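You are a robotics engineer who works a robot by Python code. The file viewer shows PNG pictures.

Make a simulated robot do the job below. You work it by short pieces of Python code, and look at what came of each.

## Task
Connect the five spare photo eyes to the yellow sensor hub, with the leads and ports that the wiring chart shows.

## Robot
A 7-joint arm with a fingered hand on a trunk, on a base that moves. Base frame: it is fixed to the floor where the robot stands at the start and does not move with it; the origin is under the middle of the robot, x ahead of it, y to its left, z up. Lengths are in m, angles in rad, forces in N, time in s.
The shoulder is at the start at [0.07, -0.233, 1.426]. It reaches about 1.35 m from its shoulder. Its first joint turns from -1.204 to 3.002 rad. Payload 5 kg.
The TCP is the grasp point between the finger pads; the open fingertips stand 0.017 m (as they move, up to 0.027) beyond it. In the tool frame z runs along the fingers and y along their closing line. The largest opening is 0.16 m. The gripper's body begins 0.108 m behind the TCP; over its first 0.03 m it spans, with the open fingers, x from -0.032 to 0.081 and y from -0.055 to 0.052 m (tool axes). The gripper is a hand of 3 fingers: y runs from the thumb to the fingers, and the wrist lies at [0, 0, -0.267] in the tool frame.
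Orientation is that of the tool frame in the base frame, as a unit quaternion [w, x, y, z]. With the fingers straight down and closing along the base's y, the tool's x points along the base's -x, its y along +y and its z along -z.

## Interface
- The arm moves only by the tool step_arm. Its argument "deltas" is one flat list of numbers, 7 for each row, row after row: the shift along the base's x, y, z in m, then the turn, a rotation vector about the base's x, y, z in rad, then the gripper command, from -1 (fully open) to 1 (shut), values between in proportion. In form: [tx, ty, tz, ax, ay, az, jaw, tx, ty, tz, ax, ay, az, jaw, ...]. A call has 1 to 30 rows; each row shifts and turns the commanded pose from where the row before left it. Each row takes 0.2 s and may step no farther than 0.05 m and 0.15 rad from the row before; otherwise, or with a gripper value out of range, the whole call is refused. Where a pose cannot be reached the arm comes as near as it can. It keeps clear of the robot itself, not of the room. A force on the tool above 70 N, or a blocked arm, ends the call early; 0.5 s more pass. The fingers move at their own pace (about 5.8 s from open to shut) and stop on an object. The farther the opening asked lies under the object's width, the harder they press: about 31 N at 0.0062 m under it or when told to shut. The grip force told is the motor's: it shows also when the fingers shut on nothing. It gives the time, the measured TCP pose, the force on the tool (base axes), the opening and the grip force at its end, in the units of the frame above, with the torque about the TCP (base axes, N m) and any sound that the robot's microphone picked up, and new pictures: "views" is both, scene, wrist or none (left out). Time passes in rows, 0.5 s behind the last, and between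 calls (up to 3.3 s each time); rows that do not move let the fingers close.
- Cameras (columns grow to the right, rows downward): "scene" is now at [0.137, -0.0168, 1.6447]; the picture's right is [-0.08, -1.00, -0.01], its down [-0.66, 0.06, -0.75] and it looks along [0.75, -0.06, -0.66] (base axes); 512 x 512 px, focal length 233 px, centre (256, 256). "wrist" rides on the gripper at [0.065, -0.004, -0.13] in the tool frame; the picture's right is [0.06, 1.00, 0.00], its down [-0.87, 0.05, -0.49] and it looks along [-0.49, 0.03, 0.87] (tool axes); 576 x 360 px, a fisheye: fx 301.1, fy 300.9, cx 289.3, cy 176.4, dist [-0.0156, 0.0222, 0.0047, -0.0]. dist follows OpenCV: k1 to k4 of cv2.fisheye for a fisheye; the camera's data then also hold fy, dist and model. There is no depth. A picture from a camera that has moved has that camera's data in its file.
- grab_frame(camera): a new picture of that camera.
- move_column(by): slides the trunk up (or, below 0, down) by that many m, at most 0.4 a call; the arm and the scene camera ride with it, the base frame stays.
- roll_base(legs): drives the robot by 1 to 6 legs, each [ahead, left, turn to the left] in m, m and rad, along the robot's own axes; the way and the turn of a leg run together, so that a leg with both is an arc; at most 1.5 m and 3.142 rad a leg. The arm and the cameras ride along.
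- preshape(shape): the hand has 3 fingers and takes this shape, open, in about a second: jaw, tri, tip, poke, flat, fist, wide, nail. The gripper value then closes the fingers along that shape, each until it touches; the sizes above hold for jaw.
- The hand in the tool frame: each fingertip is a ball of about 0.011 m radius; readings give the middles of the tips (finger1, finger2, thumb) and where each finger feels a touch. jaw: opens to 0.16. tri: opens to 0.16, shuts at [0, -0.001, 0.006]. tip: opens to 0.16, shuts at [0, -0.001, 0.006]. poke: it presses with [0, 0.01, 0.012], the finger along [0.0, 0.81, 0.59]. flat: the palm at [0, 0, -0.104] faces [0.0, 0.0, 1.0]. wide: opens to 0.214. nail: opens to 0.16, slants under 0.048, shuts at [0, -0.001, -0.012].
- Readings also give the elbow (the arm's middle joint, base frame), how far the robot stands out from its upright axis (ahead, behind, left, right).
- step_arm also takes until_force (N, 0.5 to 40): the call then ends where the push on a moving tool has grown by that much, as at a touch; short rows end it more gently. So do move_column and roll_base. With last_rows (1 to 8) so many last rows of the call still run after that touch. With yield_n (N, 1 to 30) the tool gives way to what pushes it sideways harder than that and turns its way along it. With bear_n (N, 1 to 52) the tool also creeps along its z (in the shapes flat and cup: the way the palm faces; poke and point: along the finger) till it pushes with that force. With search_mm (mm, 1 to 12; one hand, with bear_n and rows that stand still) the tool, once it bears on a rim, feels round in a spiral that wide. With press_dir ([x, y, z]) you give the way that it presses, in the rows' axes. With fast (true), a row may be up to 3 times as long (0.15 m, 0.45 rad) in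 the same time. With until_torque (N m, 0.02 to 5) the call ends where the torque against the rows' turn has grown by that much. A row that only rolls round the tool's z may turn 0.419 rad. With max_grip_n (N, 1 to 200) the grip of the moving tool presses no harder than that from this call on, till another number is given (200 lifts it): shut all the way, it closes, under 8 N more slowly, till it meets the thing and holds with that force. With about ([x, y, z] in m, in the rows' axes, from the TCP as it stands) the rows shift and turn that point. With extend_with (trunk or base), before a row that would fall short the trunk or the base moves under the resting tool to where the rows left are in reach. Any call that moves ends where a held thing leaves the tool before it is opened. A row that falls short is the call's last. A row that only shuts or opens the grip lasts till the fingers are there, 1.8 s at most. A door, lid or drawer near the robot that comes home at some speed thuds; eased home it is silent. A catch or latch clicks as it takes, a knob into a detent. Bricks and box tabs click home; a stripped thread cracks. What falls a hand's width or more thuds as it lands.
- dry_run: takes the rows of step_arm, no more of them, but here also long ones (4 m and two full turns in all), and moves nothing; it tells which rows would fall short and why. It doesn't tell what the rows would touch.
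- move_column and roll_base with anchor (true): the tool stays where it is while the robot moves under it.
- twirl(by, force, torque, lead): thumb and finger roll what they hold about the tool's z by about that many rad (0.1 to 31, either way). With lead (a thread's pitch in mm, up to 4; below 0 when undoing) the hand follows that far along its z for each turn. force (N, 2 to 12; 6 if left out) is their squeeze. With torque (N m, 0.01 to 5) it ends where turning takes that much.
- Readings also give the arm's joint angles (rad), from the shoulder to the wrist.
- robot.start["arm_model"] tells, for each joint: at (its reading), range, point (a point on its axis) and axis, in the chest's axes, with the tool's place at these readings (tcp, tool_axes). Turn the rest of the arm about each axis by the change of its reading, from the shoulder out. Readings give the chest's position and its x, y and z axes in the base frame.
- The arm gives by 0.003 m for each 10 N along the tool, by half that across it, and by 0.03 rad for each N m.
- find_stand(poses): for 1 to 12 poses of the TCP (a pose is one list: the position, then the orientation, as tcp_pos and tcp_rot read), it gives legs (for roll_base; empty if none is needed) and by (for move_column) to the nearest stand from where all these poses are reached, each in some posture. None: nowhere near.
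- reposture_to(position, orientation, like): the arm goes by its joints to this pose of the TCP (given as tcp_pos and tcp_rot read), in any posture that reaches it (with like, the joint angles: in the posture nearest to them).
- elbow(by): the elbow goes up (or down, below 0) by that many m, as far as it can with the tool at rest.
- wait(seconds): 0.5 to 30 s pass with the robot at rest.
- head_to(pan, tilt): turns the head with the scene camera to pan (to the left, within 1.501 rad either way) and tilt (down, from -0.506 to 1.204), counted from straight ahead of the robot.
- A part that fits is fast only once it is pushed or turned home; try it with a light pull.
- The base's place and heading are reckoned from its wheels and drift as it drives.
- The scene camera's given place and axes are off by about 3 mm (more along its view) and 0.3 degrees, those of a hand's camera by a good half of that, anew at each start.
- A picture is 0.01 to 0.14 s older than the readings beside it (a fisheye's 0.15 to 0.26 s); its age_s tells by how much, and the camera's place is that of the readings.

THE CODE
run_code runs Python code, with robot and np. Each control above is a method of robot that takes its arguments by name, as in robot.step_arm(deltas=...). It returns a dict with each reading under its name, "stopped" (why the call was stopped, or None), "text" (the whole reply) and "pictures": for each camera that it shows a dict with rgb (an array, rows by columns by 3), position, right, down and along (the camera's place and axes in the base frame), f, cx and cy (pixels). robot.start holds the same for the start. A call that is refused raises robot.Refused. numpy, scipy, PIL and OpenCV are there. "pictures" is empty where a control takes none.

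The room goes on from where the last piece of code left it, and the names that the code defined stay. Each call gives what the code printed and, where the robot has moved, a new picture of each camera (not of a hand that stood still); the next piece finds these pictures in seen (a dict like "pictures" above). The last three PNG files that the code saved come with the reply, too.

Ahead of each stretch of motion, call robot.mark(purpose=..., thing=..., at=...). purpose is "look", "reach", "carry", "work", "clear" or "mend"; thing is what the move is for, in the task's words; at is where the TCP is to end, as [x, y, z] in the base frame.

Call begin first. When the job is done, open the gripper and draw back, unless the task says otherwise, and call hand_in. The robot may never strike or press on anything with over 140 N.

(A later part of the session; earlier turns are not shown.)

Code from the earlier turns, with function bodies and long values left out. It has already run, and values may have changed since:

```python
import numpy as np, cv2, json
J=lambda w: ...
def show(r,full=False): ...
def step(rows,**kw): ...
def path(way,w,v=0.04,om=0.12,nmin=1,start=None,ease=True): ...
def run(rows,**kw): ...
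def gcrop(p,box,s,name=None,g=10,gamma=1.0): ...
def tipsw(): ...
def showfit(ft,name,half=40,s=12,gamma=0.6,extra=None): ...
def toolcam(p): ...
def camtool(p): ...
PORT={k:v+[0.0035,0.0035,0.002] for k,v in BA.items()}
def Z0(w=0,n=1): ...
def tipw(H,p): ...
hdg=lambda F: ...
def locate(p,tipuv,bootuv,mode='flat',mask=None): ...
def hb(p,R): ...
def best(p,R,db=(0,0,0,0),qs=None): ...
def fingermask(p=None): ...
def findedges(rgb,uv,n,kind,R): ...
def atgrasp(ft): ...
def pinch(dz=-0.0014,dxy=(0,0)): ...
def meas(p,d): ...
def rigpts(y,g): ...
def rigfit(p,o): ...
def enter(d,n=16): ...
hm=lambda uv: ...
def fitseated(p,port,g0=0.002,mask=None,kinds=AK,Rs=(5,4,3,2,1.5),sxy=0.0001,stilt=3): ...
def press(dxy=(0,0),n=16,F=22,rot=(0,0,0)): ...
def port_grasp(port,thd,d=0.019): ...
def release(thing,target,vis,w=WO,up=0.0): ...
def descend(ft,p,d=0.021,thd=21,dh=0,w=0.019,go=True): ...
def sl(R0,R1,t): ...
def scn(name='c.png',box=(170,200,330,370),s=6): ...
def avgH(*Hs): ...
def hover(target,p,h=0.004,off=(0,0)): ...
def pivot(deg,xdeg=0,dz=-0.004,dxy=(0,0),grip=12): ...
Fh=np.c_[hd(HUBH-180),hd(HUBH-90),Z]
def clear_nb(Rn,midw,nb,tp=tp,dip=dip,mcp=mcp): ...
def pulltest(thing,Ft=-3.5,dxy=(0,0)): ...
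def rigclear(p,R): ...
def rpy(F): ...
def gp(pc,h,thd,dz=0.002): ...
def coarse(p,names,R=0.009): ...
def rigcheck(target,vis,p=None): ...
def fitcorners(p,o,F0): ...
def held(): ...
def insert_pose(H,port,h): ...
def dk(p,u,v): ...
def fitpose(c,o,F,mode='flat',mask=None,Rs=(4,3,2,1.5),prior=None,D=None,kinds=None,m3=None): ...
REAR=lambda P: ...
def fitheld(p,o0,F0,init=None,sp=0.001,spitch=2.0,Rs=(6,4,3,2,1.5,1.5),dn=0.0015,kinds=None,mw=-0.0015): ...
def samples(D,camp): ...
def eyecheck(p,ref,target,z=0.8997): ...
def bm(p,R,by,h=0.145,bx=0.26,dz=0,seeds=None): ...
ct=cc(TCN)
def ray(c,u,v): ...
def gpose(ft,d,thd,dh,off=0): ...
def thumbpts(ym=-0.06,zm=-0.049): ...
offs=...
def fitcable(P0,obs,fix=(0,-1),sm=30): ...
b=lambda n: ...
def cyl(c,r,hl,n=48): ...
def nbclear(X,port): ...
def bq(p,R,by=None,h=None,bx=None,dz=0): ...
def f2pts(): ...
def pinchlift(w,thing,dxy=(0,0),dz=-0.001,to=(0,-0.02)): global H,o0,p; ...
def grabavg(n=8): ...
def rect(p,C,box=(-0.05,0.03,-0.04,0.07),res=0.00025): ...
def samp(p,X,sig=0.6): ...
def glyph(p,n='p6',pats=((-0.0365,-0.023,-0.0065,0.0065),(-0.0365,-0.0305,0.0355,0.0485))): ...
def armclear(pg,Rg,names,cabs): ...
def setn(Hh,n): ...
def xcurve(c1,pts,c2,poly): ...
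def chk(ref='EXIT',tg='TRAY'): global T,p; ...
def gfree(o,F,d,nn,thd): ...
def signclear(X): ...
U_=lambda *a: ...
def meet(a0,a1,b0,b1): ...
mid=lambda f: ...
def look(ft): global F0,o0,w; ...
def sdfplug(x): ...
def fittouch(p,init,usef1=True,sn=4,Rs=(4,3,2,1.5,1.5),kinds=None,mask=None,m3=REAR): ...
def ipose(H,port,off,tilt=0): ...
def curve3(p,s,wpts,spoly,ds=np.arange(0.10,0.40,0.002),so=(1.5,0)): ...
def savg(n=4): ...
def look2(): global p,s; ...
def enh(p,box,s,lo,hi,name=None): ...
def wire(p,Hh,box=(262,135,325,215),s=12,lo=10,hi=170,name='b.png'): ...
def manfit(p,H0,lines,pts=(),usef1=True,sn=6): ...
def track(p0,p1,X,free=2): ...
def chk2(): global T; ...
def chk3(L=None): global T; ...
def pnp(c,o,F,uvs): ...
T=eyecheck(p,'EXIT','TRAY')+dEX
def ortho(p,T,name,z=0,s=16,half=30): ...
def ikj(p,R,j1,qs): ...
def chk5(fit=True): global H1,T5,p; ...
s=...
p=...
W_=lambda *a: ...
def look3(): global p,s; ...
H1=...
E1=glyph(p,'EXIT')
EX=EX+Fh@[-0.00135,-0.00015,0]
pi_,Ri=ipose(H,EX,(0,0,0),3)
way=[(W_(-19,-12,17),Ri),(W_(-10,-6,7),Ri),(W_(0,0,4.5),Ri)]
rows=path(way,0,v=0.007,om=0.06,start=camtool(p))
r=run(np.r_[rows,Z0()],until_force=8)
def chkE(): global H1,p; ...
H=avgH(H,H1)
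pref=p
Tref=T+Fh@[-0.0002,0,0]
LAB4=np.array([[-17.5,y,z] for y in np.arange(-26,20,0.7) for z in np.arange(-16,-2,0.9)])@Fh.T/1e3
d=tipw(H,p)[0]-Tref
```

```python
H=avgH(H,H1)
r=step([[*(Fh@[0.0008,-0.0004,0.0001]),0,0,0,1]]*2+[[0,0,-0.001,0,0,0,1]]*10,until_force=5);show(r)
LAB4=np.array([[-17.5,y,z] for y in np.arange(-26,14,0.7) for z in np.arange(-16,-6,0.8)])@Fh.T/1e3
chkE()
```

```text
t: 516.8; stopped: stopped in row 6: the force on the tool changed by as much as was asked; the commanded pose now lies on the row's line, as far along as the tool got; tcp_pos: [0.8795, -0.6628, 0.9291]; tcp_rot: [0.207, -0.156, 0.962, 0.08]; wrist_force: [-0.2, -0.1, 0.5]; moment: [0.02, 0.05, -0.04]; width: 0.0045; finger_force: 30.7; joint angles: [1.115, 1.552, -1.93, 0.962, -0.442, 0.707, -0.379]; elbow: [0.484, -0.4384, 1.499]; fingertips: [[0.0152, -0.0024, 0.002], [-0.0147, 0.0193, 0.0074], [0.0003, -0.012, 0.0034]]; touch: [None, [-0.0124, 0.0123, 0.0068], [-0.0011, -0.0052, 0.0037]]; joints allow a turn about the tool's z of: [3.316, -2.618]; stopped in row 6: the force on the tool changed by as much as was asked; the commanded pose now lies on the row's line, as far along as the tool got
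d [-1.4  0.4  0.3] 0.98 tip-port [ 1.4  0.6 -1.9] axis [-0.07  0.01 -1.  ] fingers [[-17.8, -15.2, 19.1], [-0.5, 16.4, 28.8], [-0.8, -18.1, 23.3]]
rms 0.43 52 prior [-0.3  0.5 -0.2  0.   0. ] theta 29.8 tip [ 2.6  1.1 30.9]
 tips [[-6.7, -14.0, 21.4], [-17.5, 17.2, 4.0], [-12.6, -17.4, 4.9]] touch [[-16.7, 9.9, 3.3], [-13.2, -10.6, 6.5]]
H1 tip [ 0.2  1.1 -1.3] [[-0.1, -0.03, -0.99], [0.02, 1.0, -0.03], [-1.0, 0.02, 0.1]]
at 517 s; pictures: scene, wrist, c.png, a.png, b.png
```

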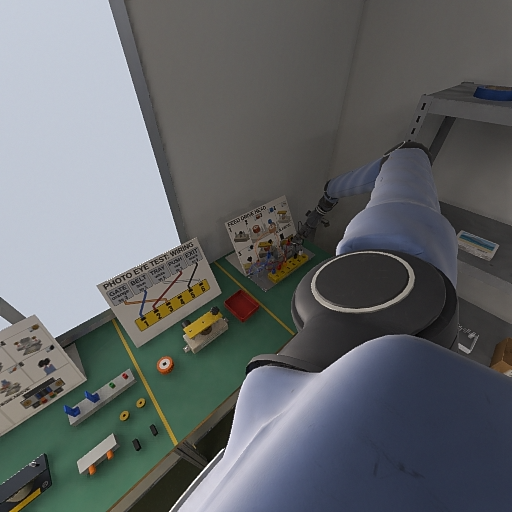

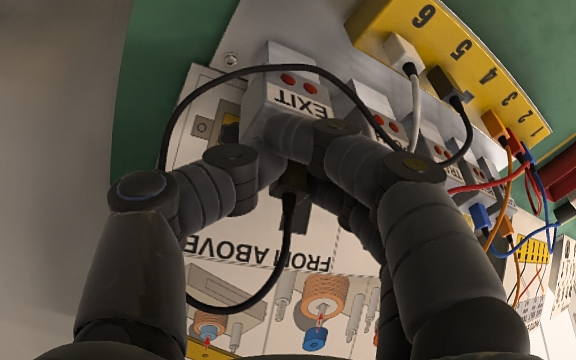

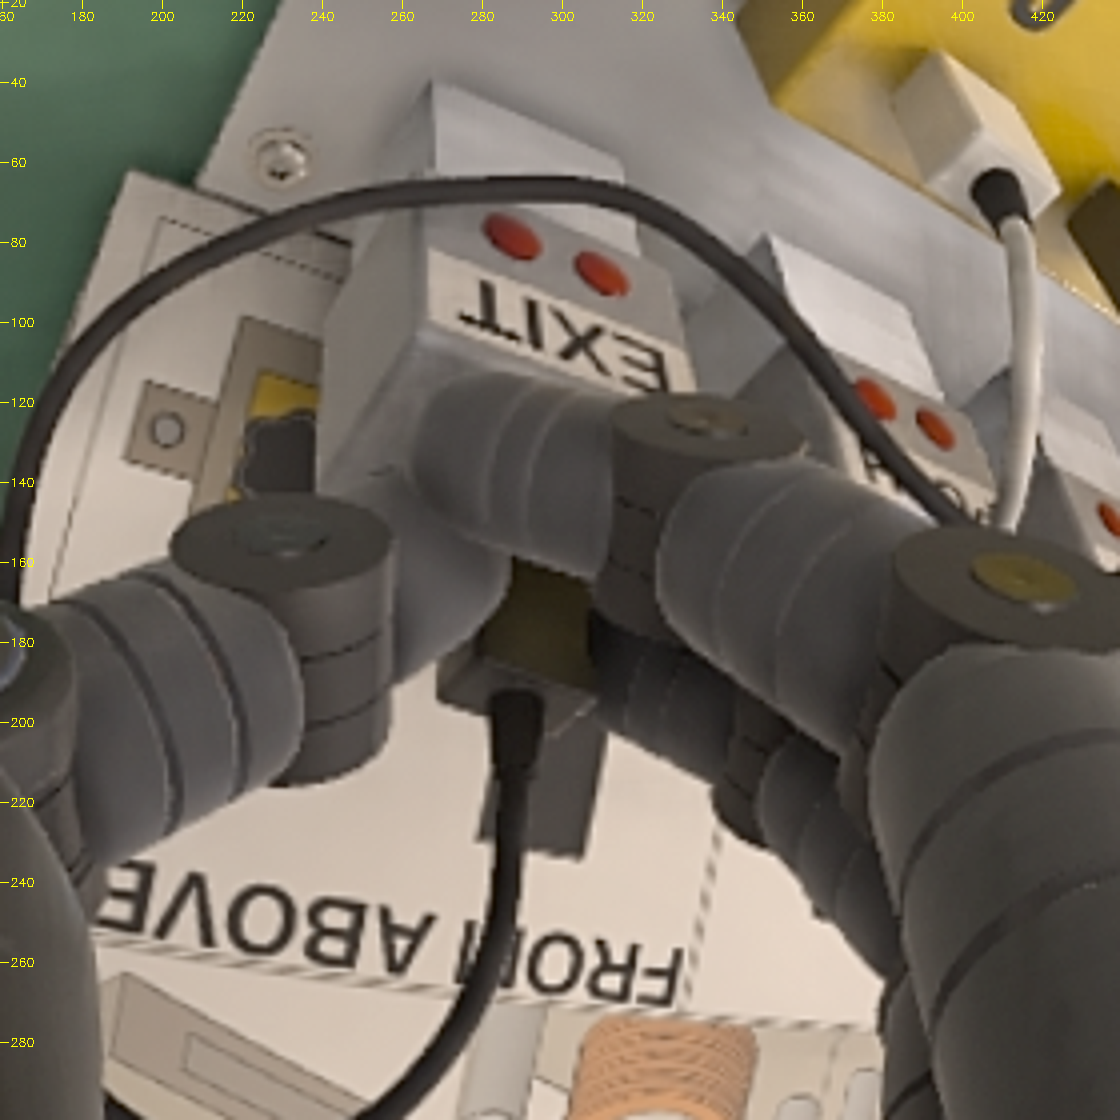

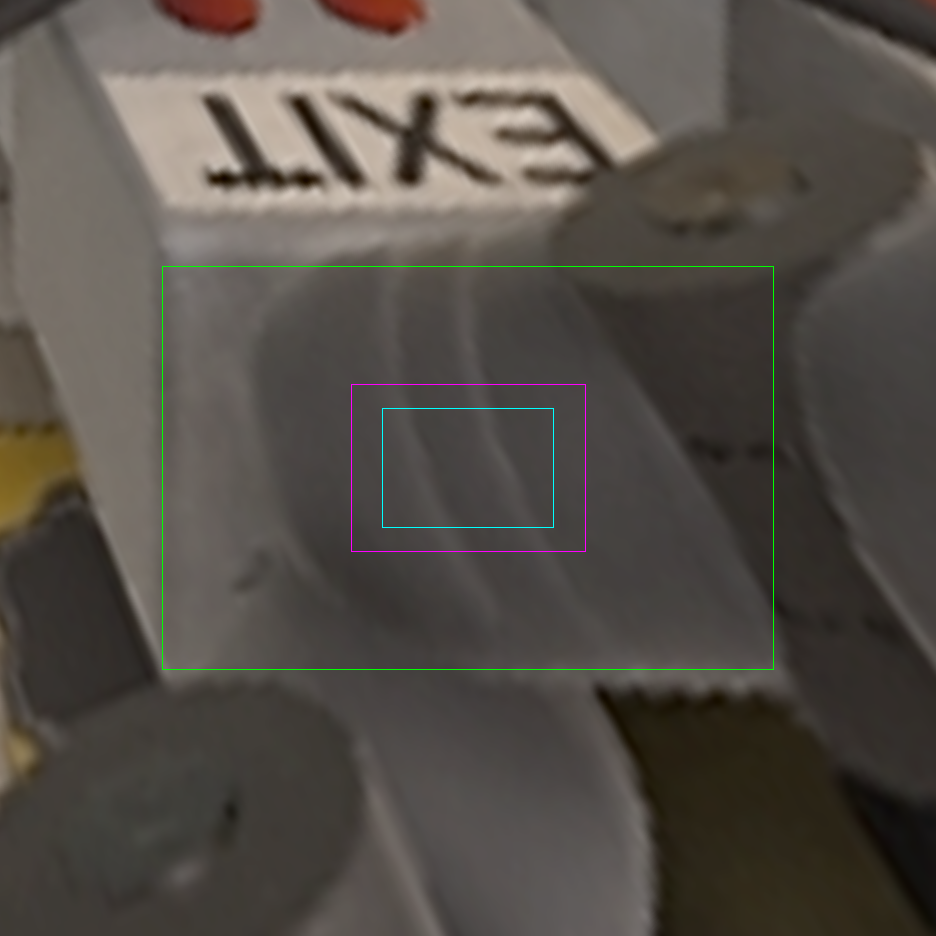

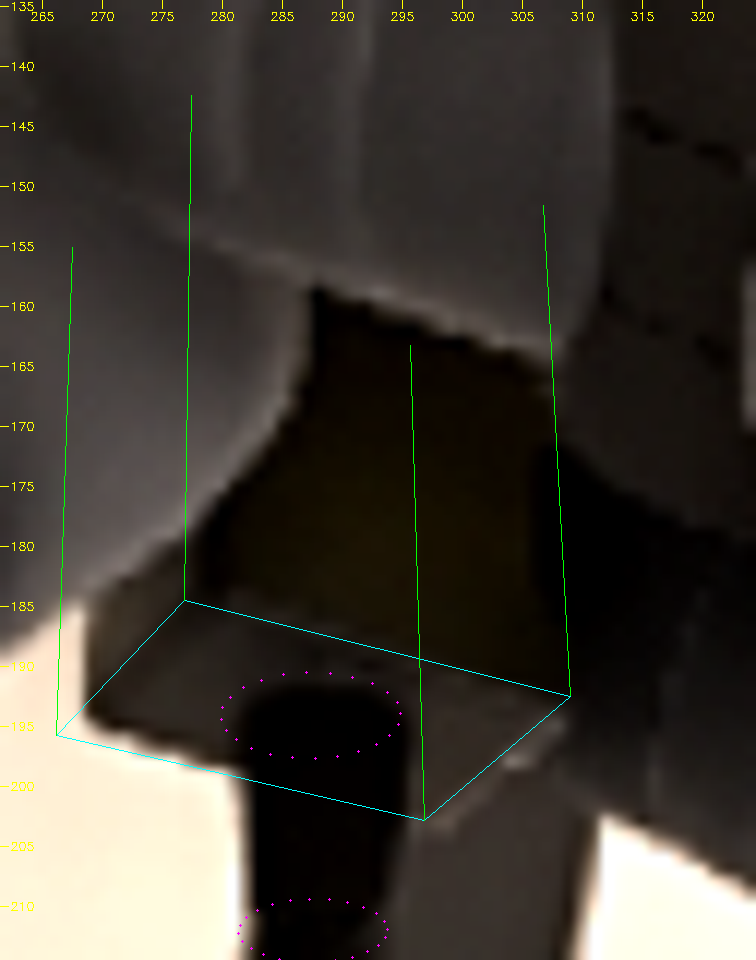

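```python
r=step(Z0(0,3),bear_n=8,search_mm=3,press_dir=[0,0,-1]);show(r)
LAB4=np.array([[-17.5,y,z] for y in np.arange(-26,10,0.7) for z in np.arange(-19,-8,0.8)])@Fh.T/1e3
chkE()
```

```text
t: 521.9; stopped: stopped in row 3: it sank and bears again, or is held from two sides; the commanded pose is now the measured one; tcp_pos: [0.878, -0.6659, 0.9213]; tcp_rot: [0.212, -0.162, 0.96, 0.084]; wrist_force: [0.6, 0.3, 3.6]; moment: [0.02, -0.05, 0.0]; width: 0.0042; finger_force: 30.9; joint angles: [1.075, 1.536, -1.932, 0.932, -0.382, 0.745, -0.354]; elbow: [0.4885, -0.4371, 1.4963]; mean force: [-0.51, -0.26, 3.68]; fingertips: [[0.0157, -0.0042, 0.0012], [-0.0147, 0.0193, 0.0074], [0.0003, -0.012, 0.0034]]; touch: [None, [-0.0124, 0.012, 0.006], [0.0006, -0.0045, 0.0041]]; joints allow a turn about the tool's z of: [3.316, -2.793]; the tool went since the first touch: [-0.0003, -0.0026, -0.0071]; stopped in row 3: it sank and bears again, or is held from two sides; the commanded pose is now the measured one
d [ 0.2  0.3 -2. ] 0.83 tip-port [-0.3 -2.8 -7.4] axis [-0.06  0.02 -1.  ] fingers [[-20.4, -20.6, 13.7], [-3.7, 13.1, 23.6], [-3.4, -21.3, 17.7]]
rms 0.41 55 prior [ 0.1  0.8 -0.3  0.1  0. ] theta 26.9 tip [ 1.5  0.9 30.5]
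 tips [[-7.6, -16.9, 20.4], [-16.6, 17.3, 4.3], [-12.3, -17.3, 3.7]] touch [[-16.6, 9.6, 3.4], [-11.8, -10.6, 7.1]]
H1 tip [-0.7 -2.1 -6.1] [[-0.04, 0.01, -1.0], [0.05, 1.0, 0.01], [-1.0, 0.05, 0.04]]
at 522 s; pictures: scene, wrist, c.png, a.png, b.png
```

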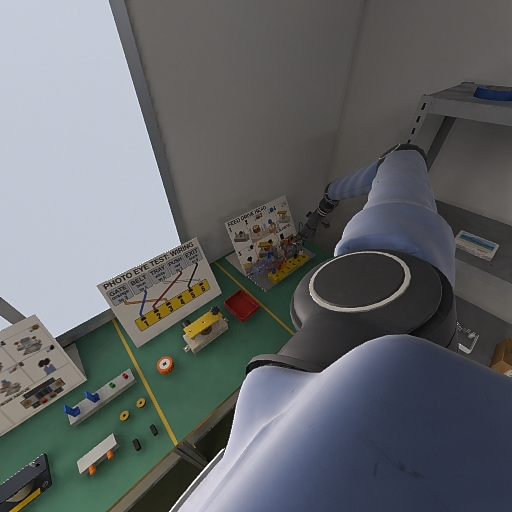

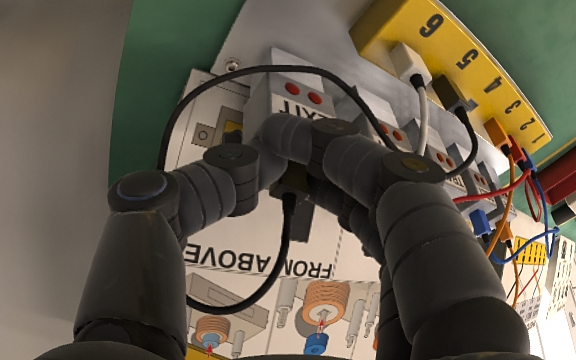

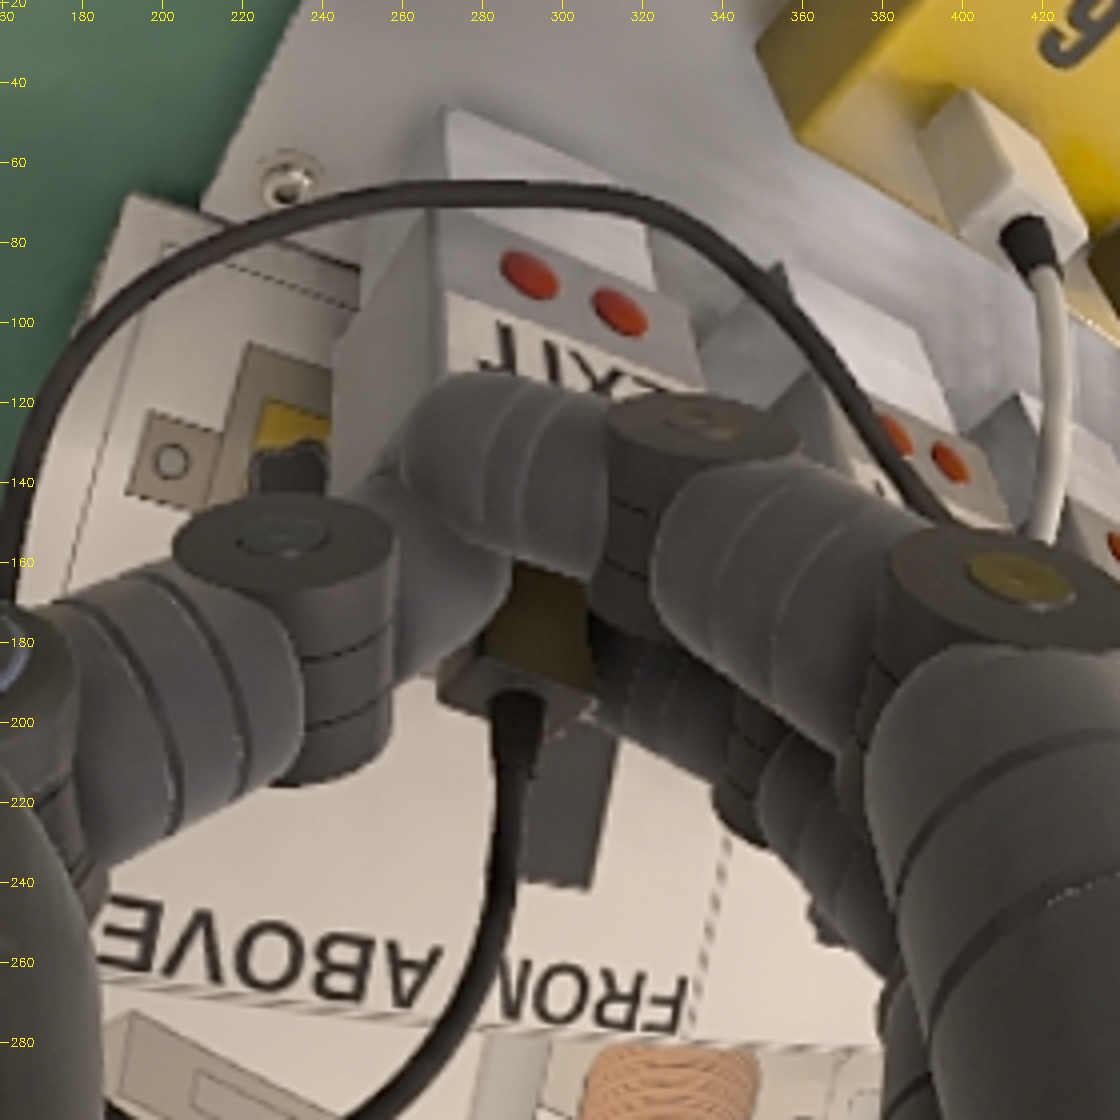

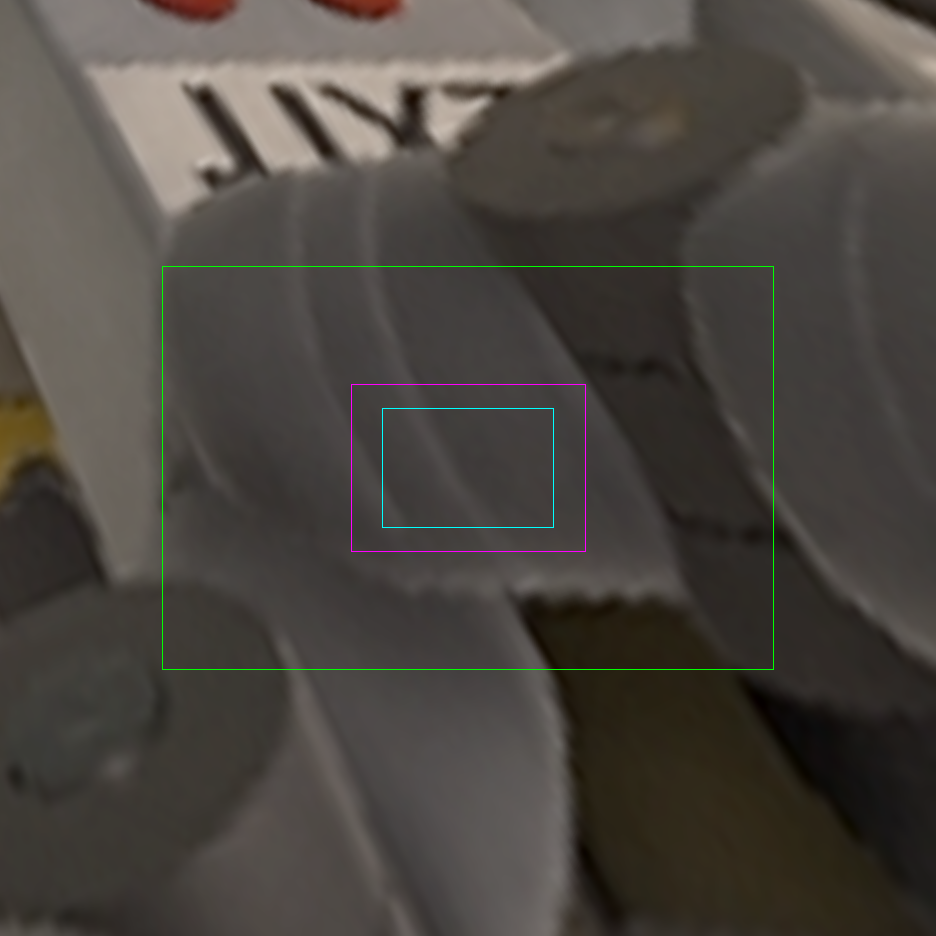

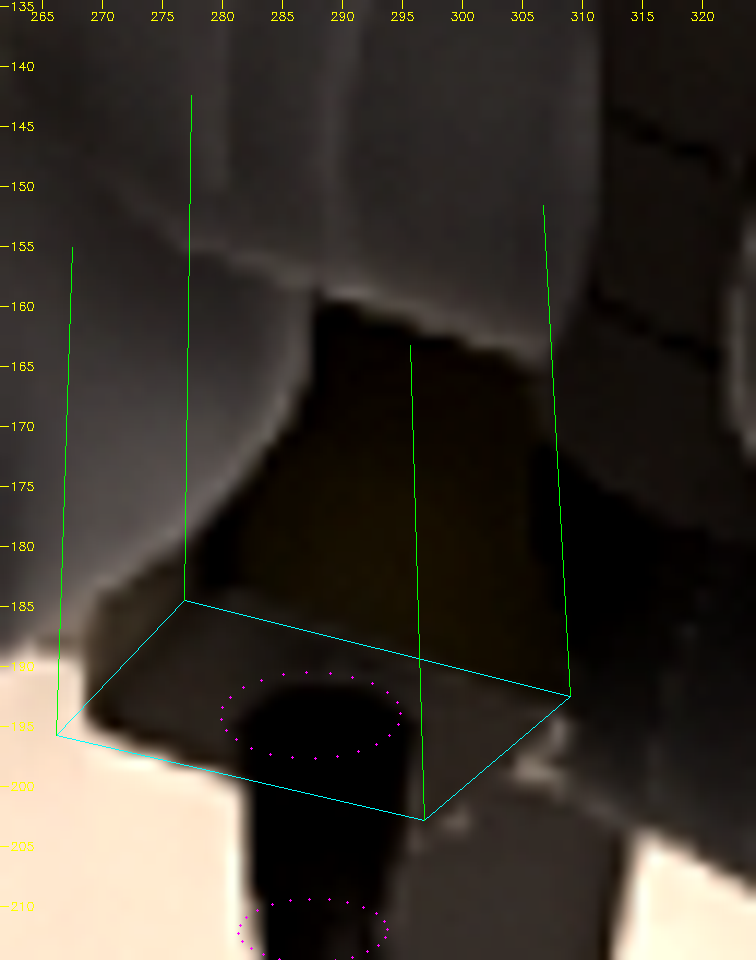

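```python
r=pivot(8,xdeg=-4,dz=-0.001,dxy=(0.0,0.001),grip=12)
r=step([[0,0,0,0,0,0,1]]*2+[[0,0,-0.0012,0,0,0,1]]*14,max_grip_n=200,until_force=25);show(r)
LAB4=np.array([[-17.5,y,z] for y in np.arange(-26,14,0.8) for z in np.arange(-23,-11,0.8)])@Fh.T/1e3
chkE()
```

```text
t: 523.4; stopped: None; tcp_pos: [0.8781, -0.6654, 0.9224]; tcp_rot: [0.14, -0.161, 0.974, 0.071]; wrist_force: [-0.5, 0.5, 5.8]; moment: [0.08, -0.07, 0.02]; width: 0.0026; finger_force: 12.4; joint angles: [1.187, 1.485, -1.948, 0.88, -0.681, 0.665, -0.506]; elbow: [0.5213, -0.4267, 1.4868]; fingertips: [[0.0146, -0.002, 0.0024], [-0.0147, 0.0193, 0.0074], [-0.0003, -0.0125, 0.0038]]; touch: [None, [-0.0121, 0.0107, 0.0054], [-0.0008, -0.0044, 0.0049]]; joints allow a turn about the tool's z of: [3.665, -2.618]
t: 526.7; stopped: stopped in row 14: the force on the tool changed by as much as was asked; the commanded pose now lies on the row's line, as far along as the tool got; tcp_pos: [0.8788, -0.6652, 0.9202]; tcp_rot: [0.142, -0.164, 0.974, 0.069]; wrist_force: [0.9, 0.0, 4.9]; moment: [0.06, -0.09, 0.02]; width: 0.0033; finger_force: 31.2; joint angles: [1.173, 1.485, -1.939, 0.88, -0.668, 0.665, -0.506]; elbow: [0.5209, -0.4287, 1.4862]; fingertips: [[0.0156, -0.003, 0.0003], [-0.0154, 0.019, 0.0083], [-0.0002, -0.0112, 0.0032]]; touch: [None, [-0.0125, 0.0133, 0.0071], [0.0012, -0.0037, 0.0038]]; joints allow a turn about the tool's z of: [3.665, -2.618]; stopped in row 14: the force on the tool changed by as much as was asked; the commanded pose now lies on the row's line, as far along as the tool got
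d [-1.8  0.7 -1.6] 0.45 tip-port [ -2.2  -4.5 -10.4] axis [-0.19 -0.05 -0.98] fingers [[-19.1, -19.7, 15.4], [-0.0, 13.9, 19.0], [-1.1, -20.2, 16.6]]
rms 0.56 42 prior [0.2 1.  0.7 0.  0. ] theta 22.3 tip [ 0.6  1.4 29.3]
 tips [[-9.1, -16.6, 19.1], [-13.7, 18.4, 2.9], [-12.4, -15.7, 1.4]] touch [[-13.7, 11.9, 2.7], [-11.4, -9.8, 6.1]]
H1 tip [-2.1 -3.2 -7.7] [[-0.11, 0.07, -0.99], [0.04, 1.0, 0.07], [-0.99, 0.03, 0.12]]
at 527 s; pictures: scene, wrist, c.png, a.png, b.png
```

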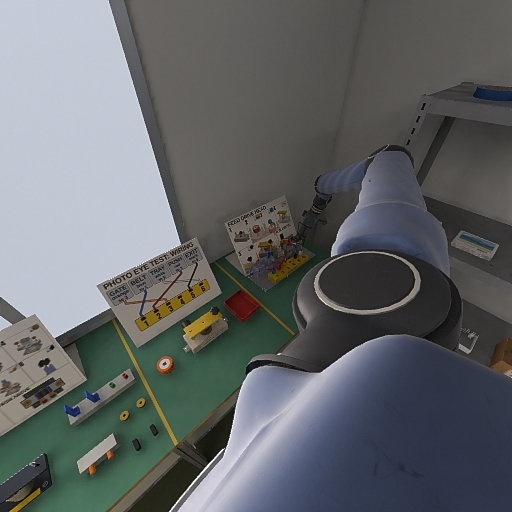

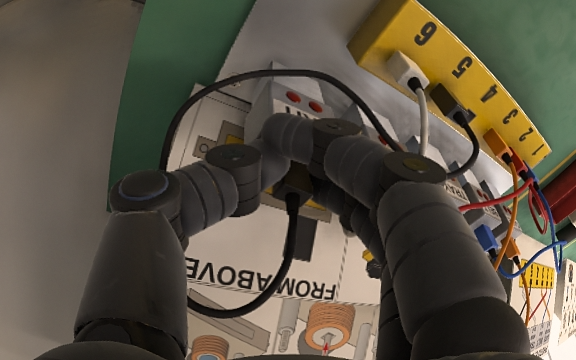

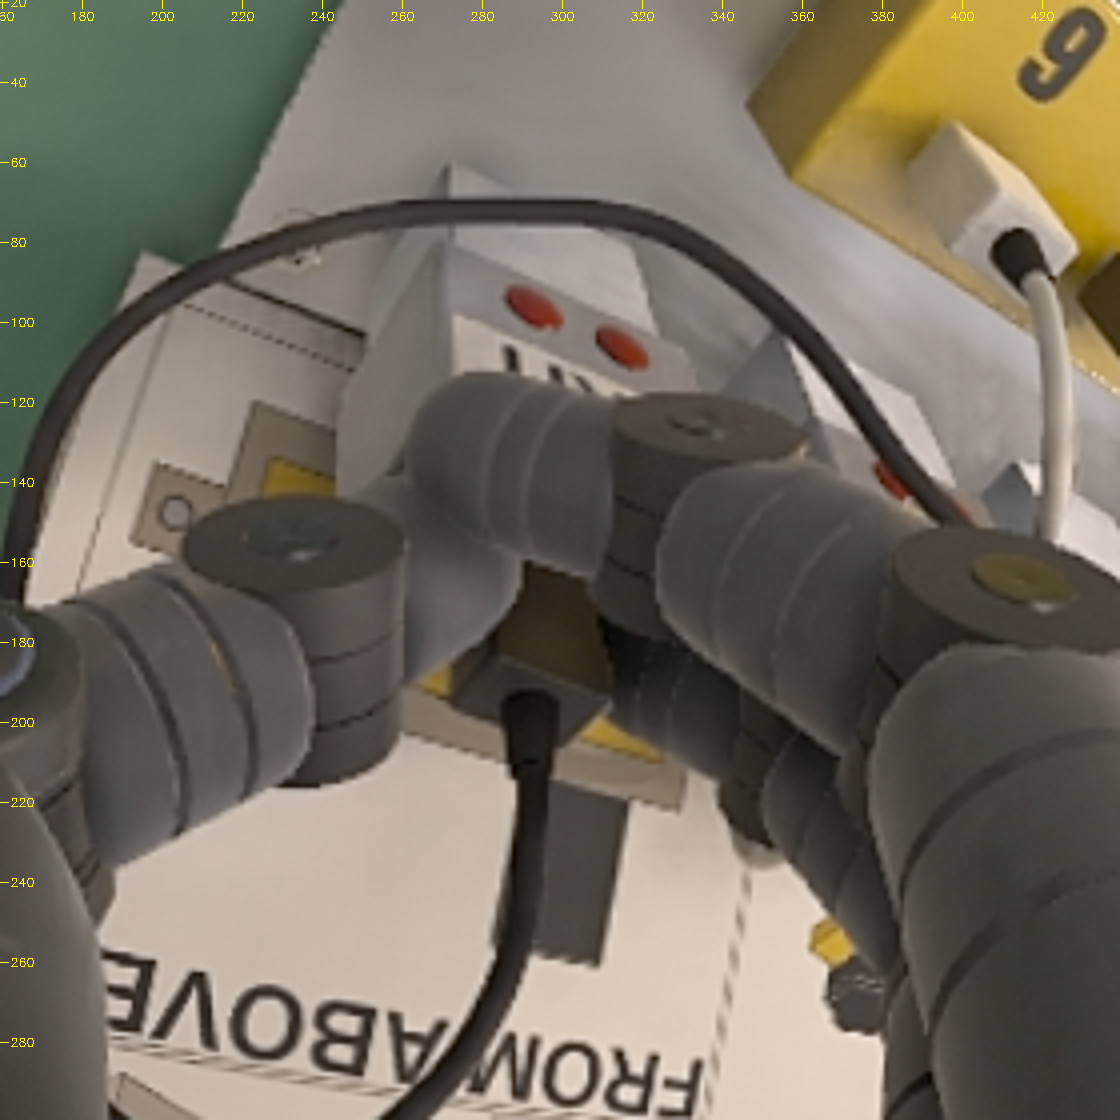

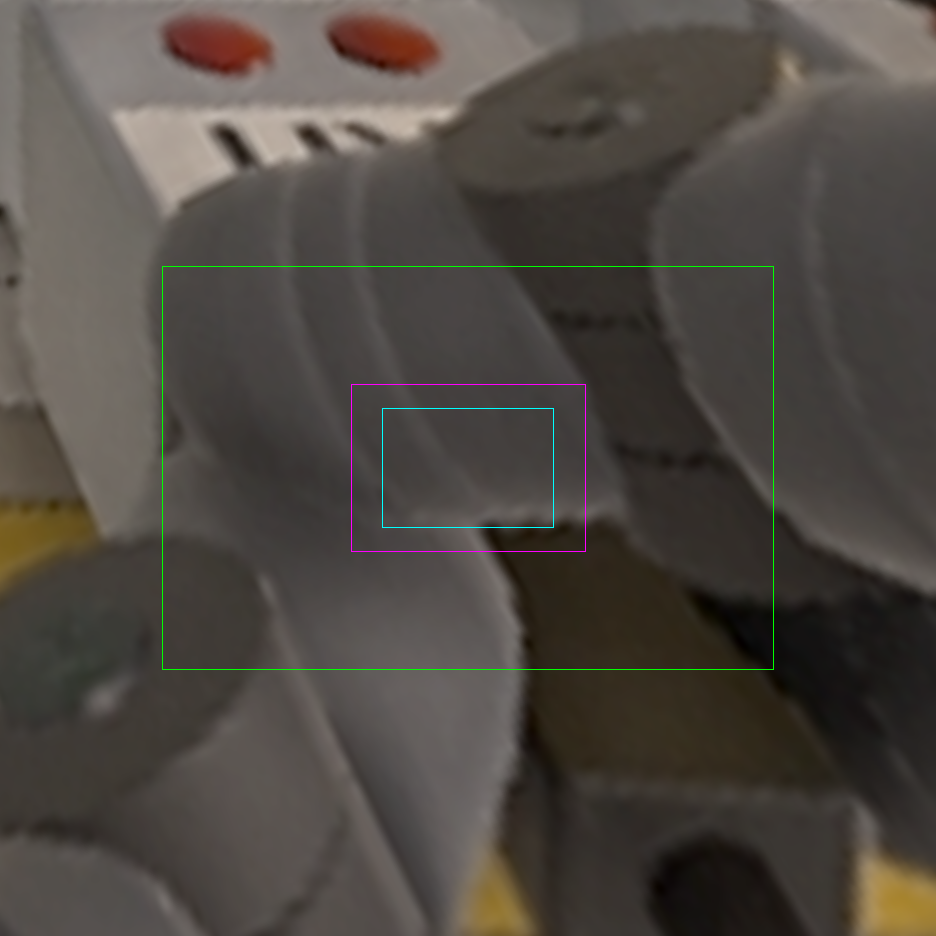

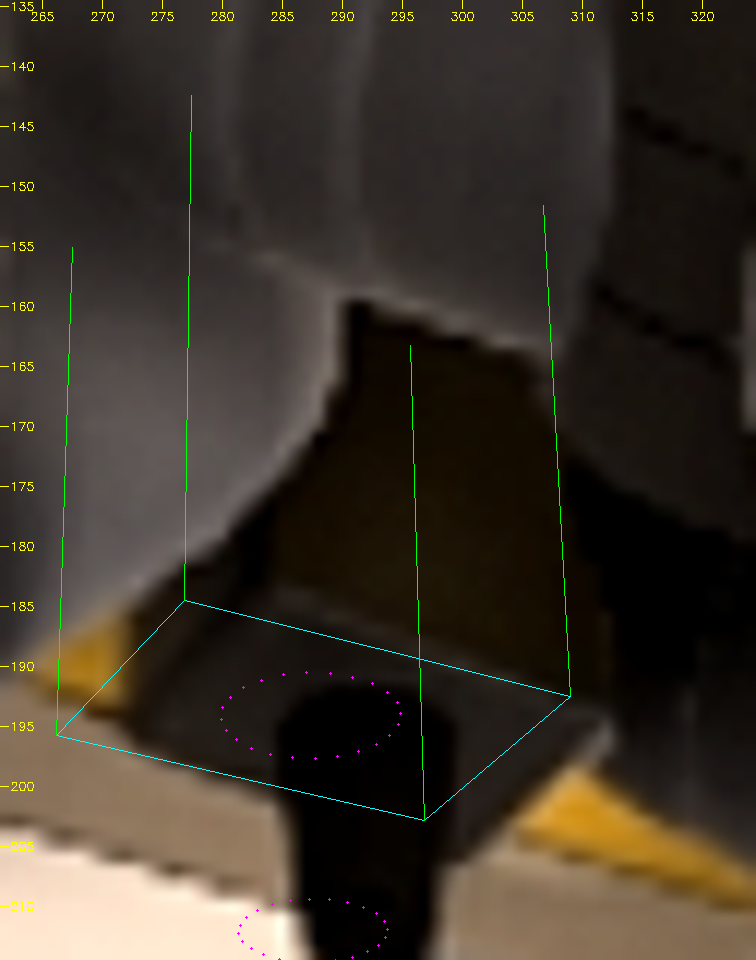

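```python
i0=pnp(toolcam(p),H['o'],H['F'],[(283.5,184),(312,194),(272.5,196),(299,206.5),(292,211.5)])
H1=fittouch(p,i0,usef1=False,sn=20,Rs=(1.5,1.5,1.5));showfit(H1,'b.png')
Eg0=glyph(pref,'EXIT');dE=Tref-Eg0;Tg=glyph(p,'EXIT')+dE;print(dE,Tg-T)
for TT_ in (T,Tg):
  for h in (H1,setn(H1,0.0045)): t_,F_=tipw(h,p);print('tip',(1e3*(t_-TT_)@Fh).round(1),(Fh.T@F_).round(2).tolist())
  print((1e3*(tipsw()-TT_)@Fh).round(1).tolist())
```

```text
pnp [ 0.1 -0.2 -0.1  0.6 -0.5  0.3  0.4 -0.4  0.1 -0.4]
rms 0.3 55 prior [ 0.1  0.4 -0.8  0.   0. ] theta 21.4 tip [-1.3  2.7 30.5]
 tips [[-9.8, -18.1, 20.7], [-14.4, 16.0, 2.7], [-12.6, -18.1, 2.8]] touch [[-14.3, 9.5, 2.8], [-11.8, -12.0, 7.3]]
glyph shift [ 0.87  0.45 -1.06] 0.139
glyph shift [-2.11  0.27 -0.72] 0.009
[-0.0023 -0.001   0.0024] [-0.0012 -0.0009  0.002 ]
tip [-0.8 -1.  -8.2] [[-0.09, 0.02, -1.0], [0.02, 1.0, 0.02], [-1.0, 0.02, 0.09]]
tip [ 0.8  0.1 -9.8] [[-0.09, 0.02, -1.0], [0.02, 1.0, 0.02], [-1.0, 0.02, 0.09]]
[[-19.1, -19.7, 15.4], [-0.0, 13.9, 19.0], [-1.1, -20.2, 16.6]]
tip [  0.3   0.  -10.1] [[-0.09, 0.02, -1.0], [0.02, 1.0, 0.02], [-1.0, 0.02, 0.09]]
tip [  1.9   1.1 -11.7] [[-0.09, 0.02, -1.0], [0.02, 1.0, 0.02], [-1.0, 0.02, 0.09]]
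[[-18.0, -18.7, 13.4], [1.1, 15.0, 17.0], [-0.1, -19.1, 14.6]]
at 527 s; pictures: b.png
```

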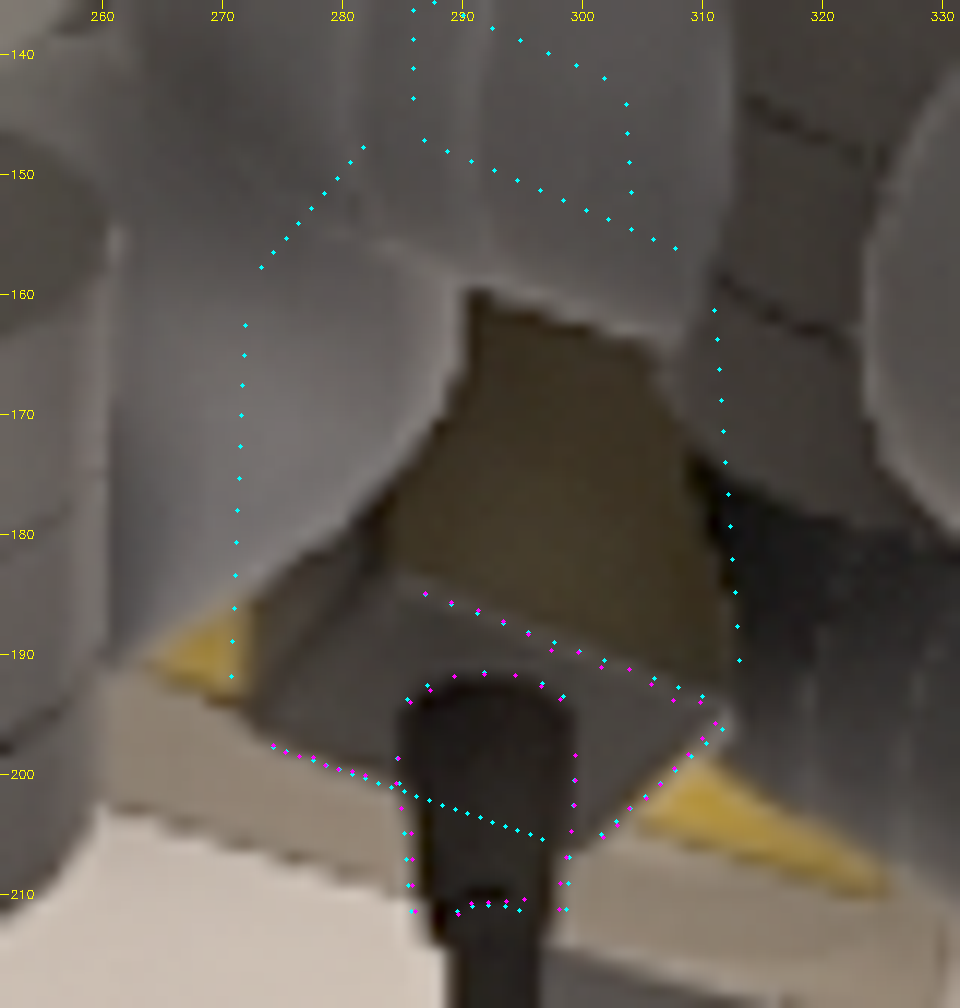

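```python
H=H1
r=press((-0.0022,0.0006),n=13,F=27,rot=-0.03*Fh[:,1])
chkE()
```

```text
t: 529.7; stopped: stopped in row 12: the force on the tool changed by as much as was asked; the commanded pose now lies on the row's line, as far along as the tool got; tcp_pos: [0.8784, -0.665, 0.9198]; tcp_rot: [0.157, -0.164, 0.972, 0.066]; wrist_force: [2.0, 0.9, 4.5]; moment: [0.03, -0.09, -0.02]; width: 0.0032; finger_force: 30.8; joint angles: [1.145, 1.506, -1.918, 0.911, -0.614, 0.654, -0.48]; elbow: [0.506, -0.4312, 1.487]; fingertips: [[0.0156, -0.003, 0.0003], [-0.0155, 0.0201, 0.008], [-0.0007, -0.0098, 0.0025]]; touch: [None, [-0.0125, 0.0128, 0.0069], [0.0008, -0.0048, 0.0045]]; joints allow a turn about the tool's z of: [3.665, -2.618]; stopped in row 12: the force on the tool changed by as much as was asked; the commanded pose now lies on the row's line, as far along as the tool got
d [-0.1 -0.9 -1.3] 0.46 tip-port [-0.3 -0.9 -8.5] axis [-0.05  0.02 -1.  ] fingers [[-21.2, -18.1, 14.2], [-2.6, 16.5, 18.9], [-3.7, -17.3, 17.0]]
rms 0.37 54 prior [ 0.5  1.  -0.7  0.   0. ] theta 24.1 tip [ 1.1  2.6 28.5]
 tips [[-7.7, -17.8, 18.3], [-14.2, 17.6, 2.0], [-12.0, -16.1, 1.1]] touch [[-13.7, 9.7, 1.2], [-9.7, -11.9, 4.1]]
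H1 tip [-2.8 -2.4 -7.4] [[-0.09, 0.05, -0.99], [-0.01, 1.0, 0.05], [-1.0, -0.01, 0.09]]
at 530 s; pictures: scene, wrist, c.png, a.png, b.png
```

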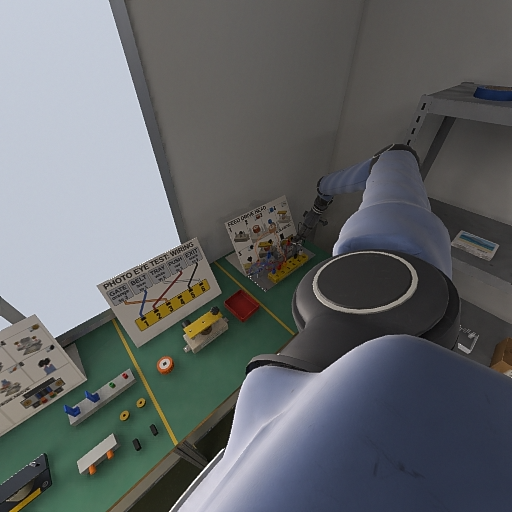

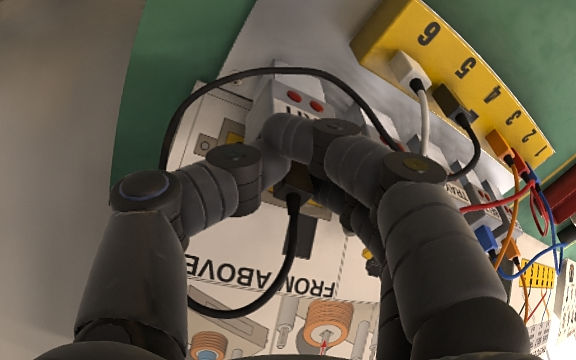

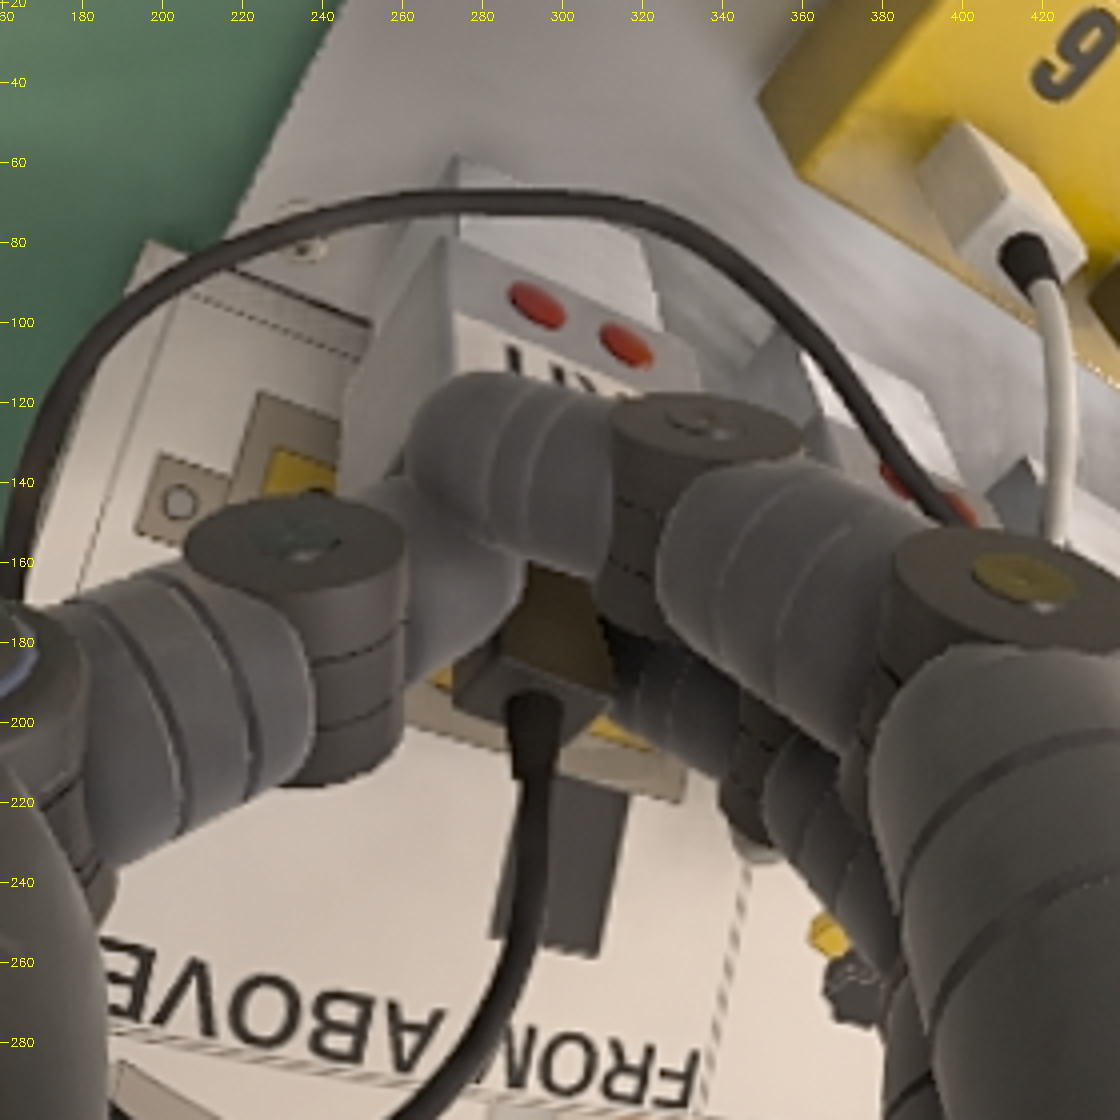

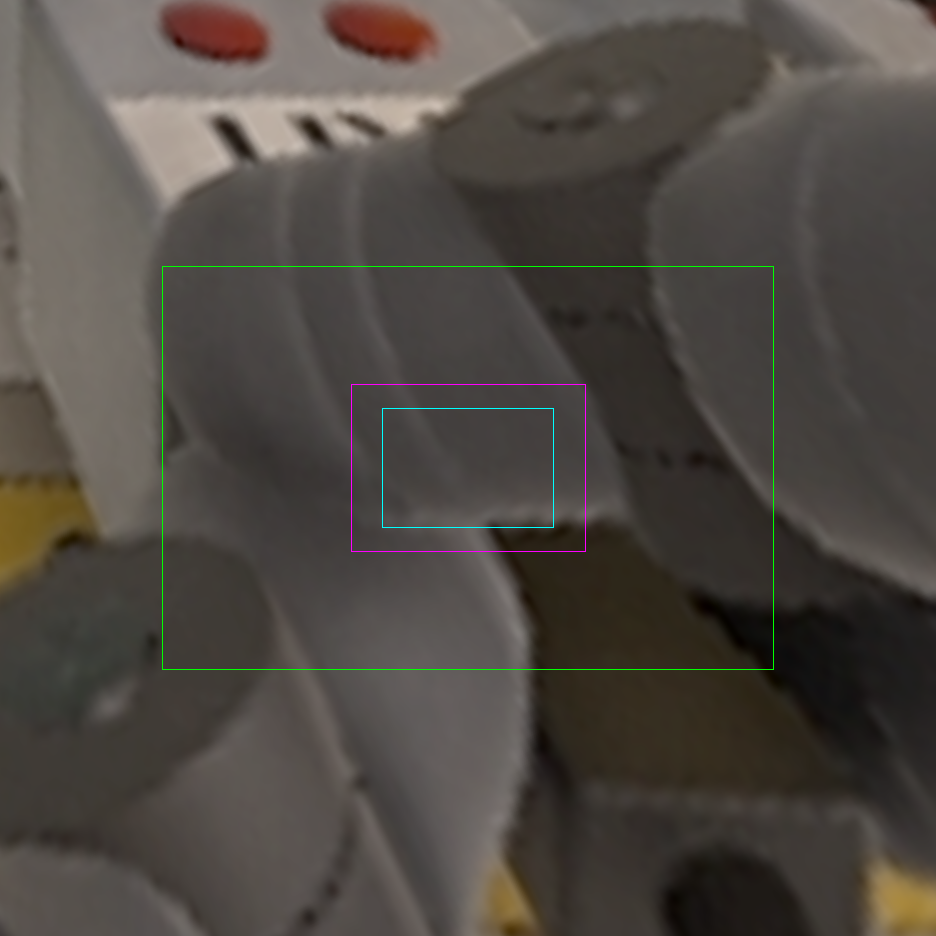

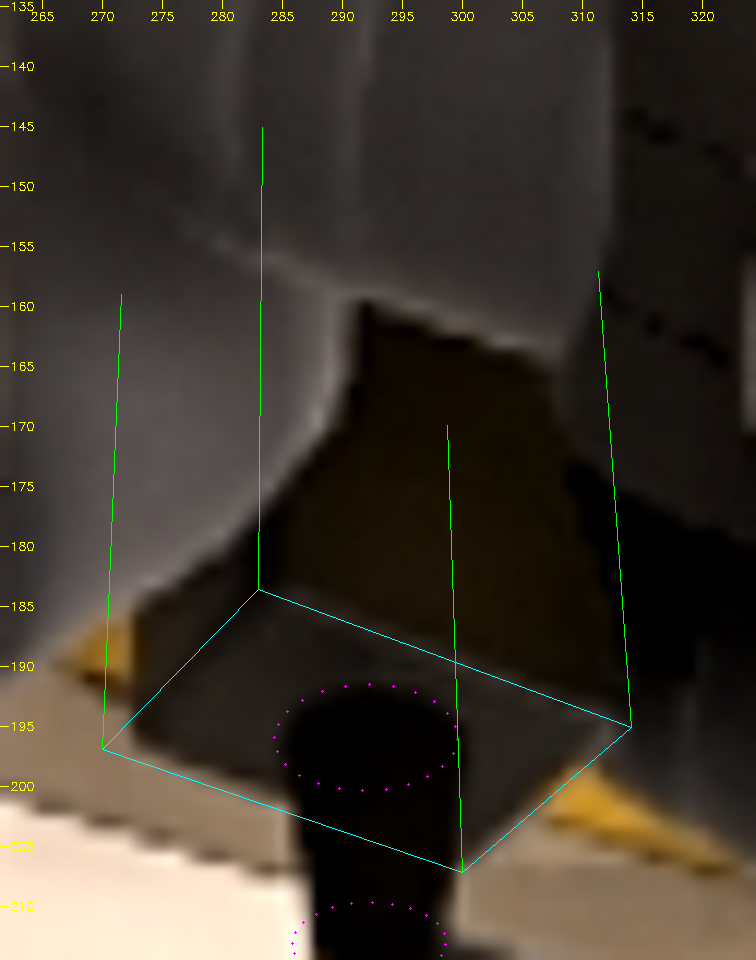

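```python
j=J(0.018)
r=step([[0.0005,0.002,0.001,0,0,0,j],[0,0,0,0,0,0,j],[0,0.0005,0.004,0,0,0,j],[0,0.0005,0.004,0,0,0,j],[0,0,0,0,0,0,j]]);show(r)
p=grabavg(6);LAB4=np.array([[-17.5,y,z] for y in np.arange(-26,4,0.7) for z in np.arange(-16,-2,0.9)])@Fh.T/1e3
chk3(LAB4);ortho(p,T,'a.png',half=36,s=13);f=fitseated(p,T,0.002,mask=fingermask(),stilt=5);showfit(f,'b.png');
```

```text
t: 530.9; stopped: None; tcp_pos: [0.8778, -0.6593, 0.9269]; tcp_rot: [0.151, -0.165, 0.973, 0.067]; wrist_force: [-0.4, 0.4, 0.1]; moment: [0.0, -0.02, 0.0]; width: 0.0171; finger_force: 0.0; joint angles: [1.169, 1.518, -1.909, 0.934, -0.665, 0.628, -0.501]; elbow: [0.4998, -0.4338, 1.4933]; fingertips: [[0.0155, 0.0178, 0.0063], [-0.0145, 0.02, 0.0076], [-0.0002, -0.0191, 0.0054]]; joints allow a turn about the tool's z of: [3.491, -2.618]
d [-0.4 -0.9  0. ] 0.95 tip-port [-3.   4.6 -1.9] axis [-0.07  0.02 -1.  ] fingers [[-29.8, 7.4, 16.2], [-4.6, 21.6, 24.6], [-0.2, -19.5, 19.1]]
gap mm 3.3 pinch off xy [0.2 0.5] roll,pitch,yaw [-2.5  0.  -1.6] rms 0.53 73
at 531 s; pictures: scene, wrist, a.png, b.png
```

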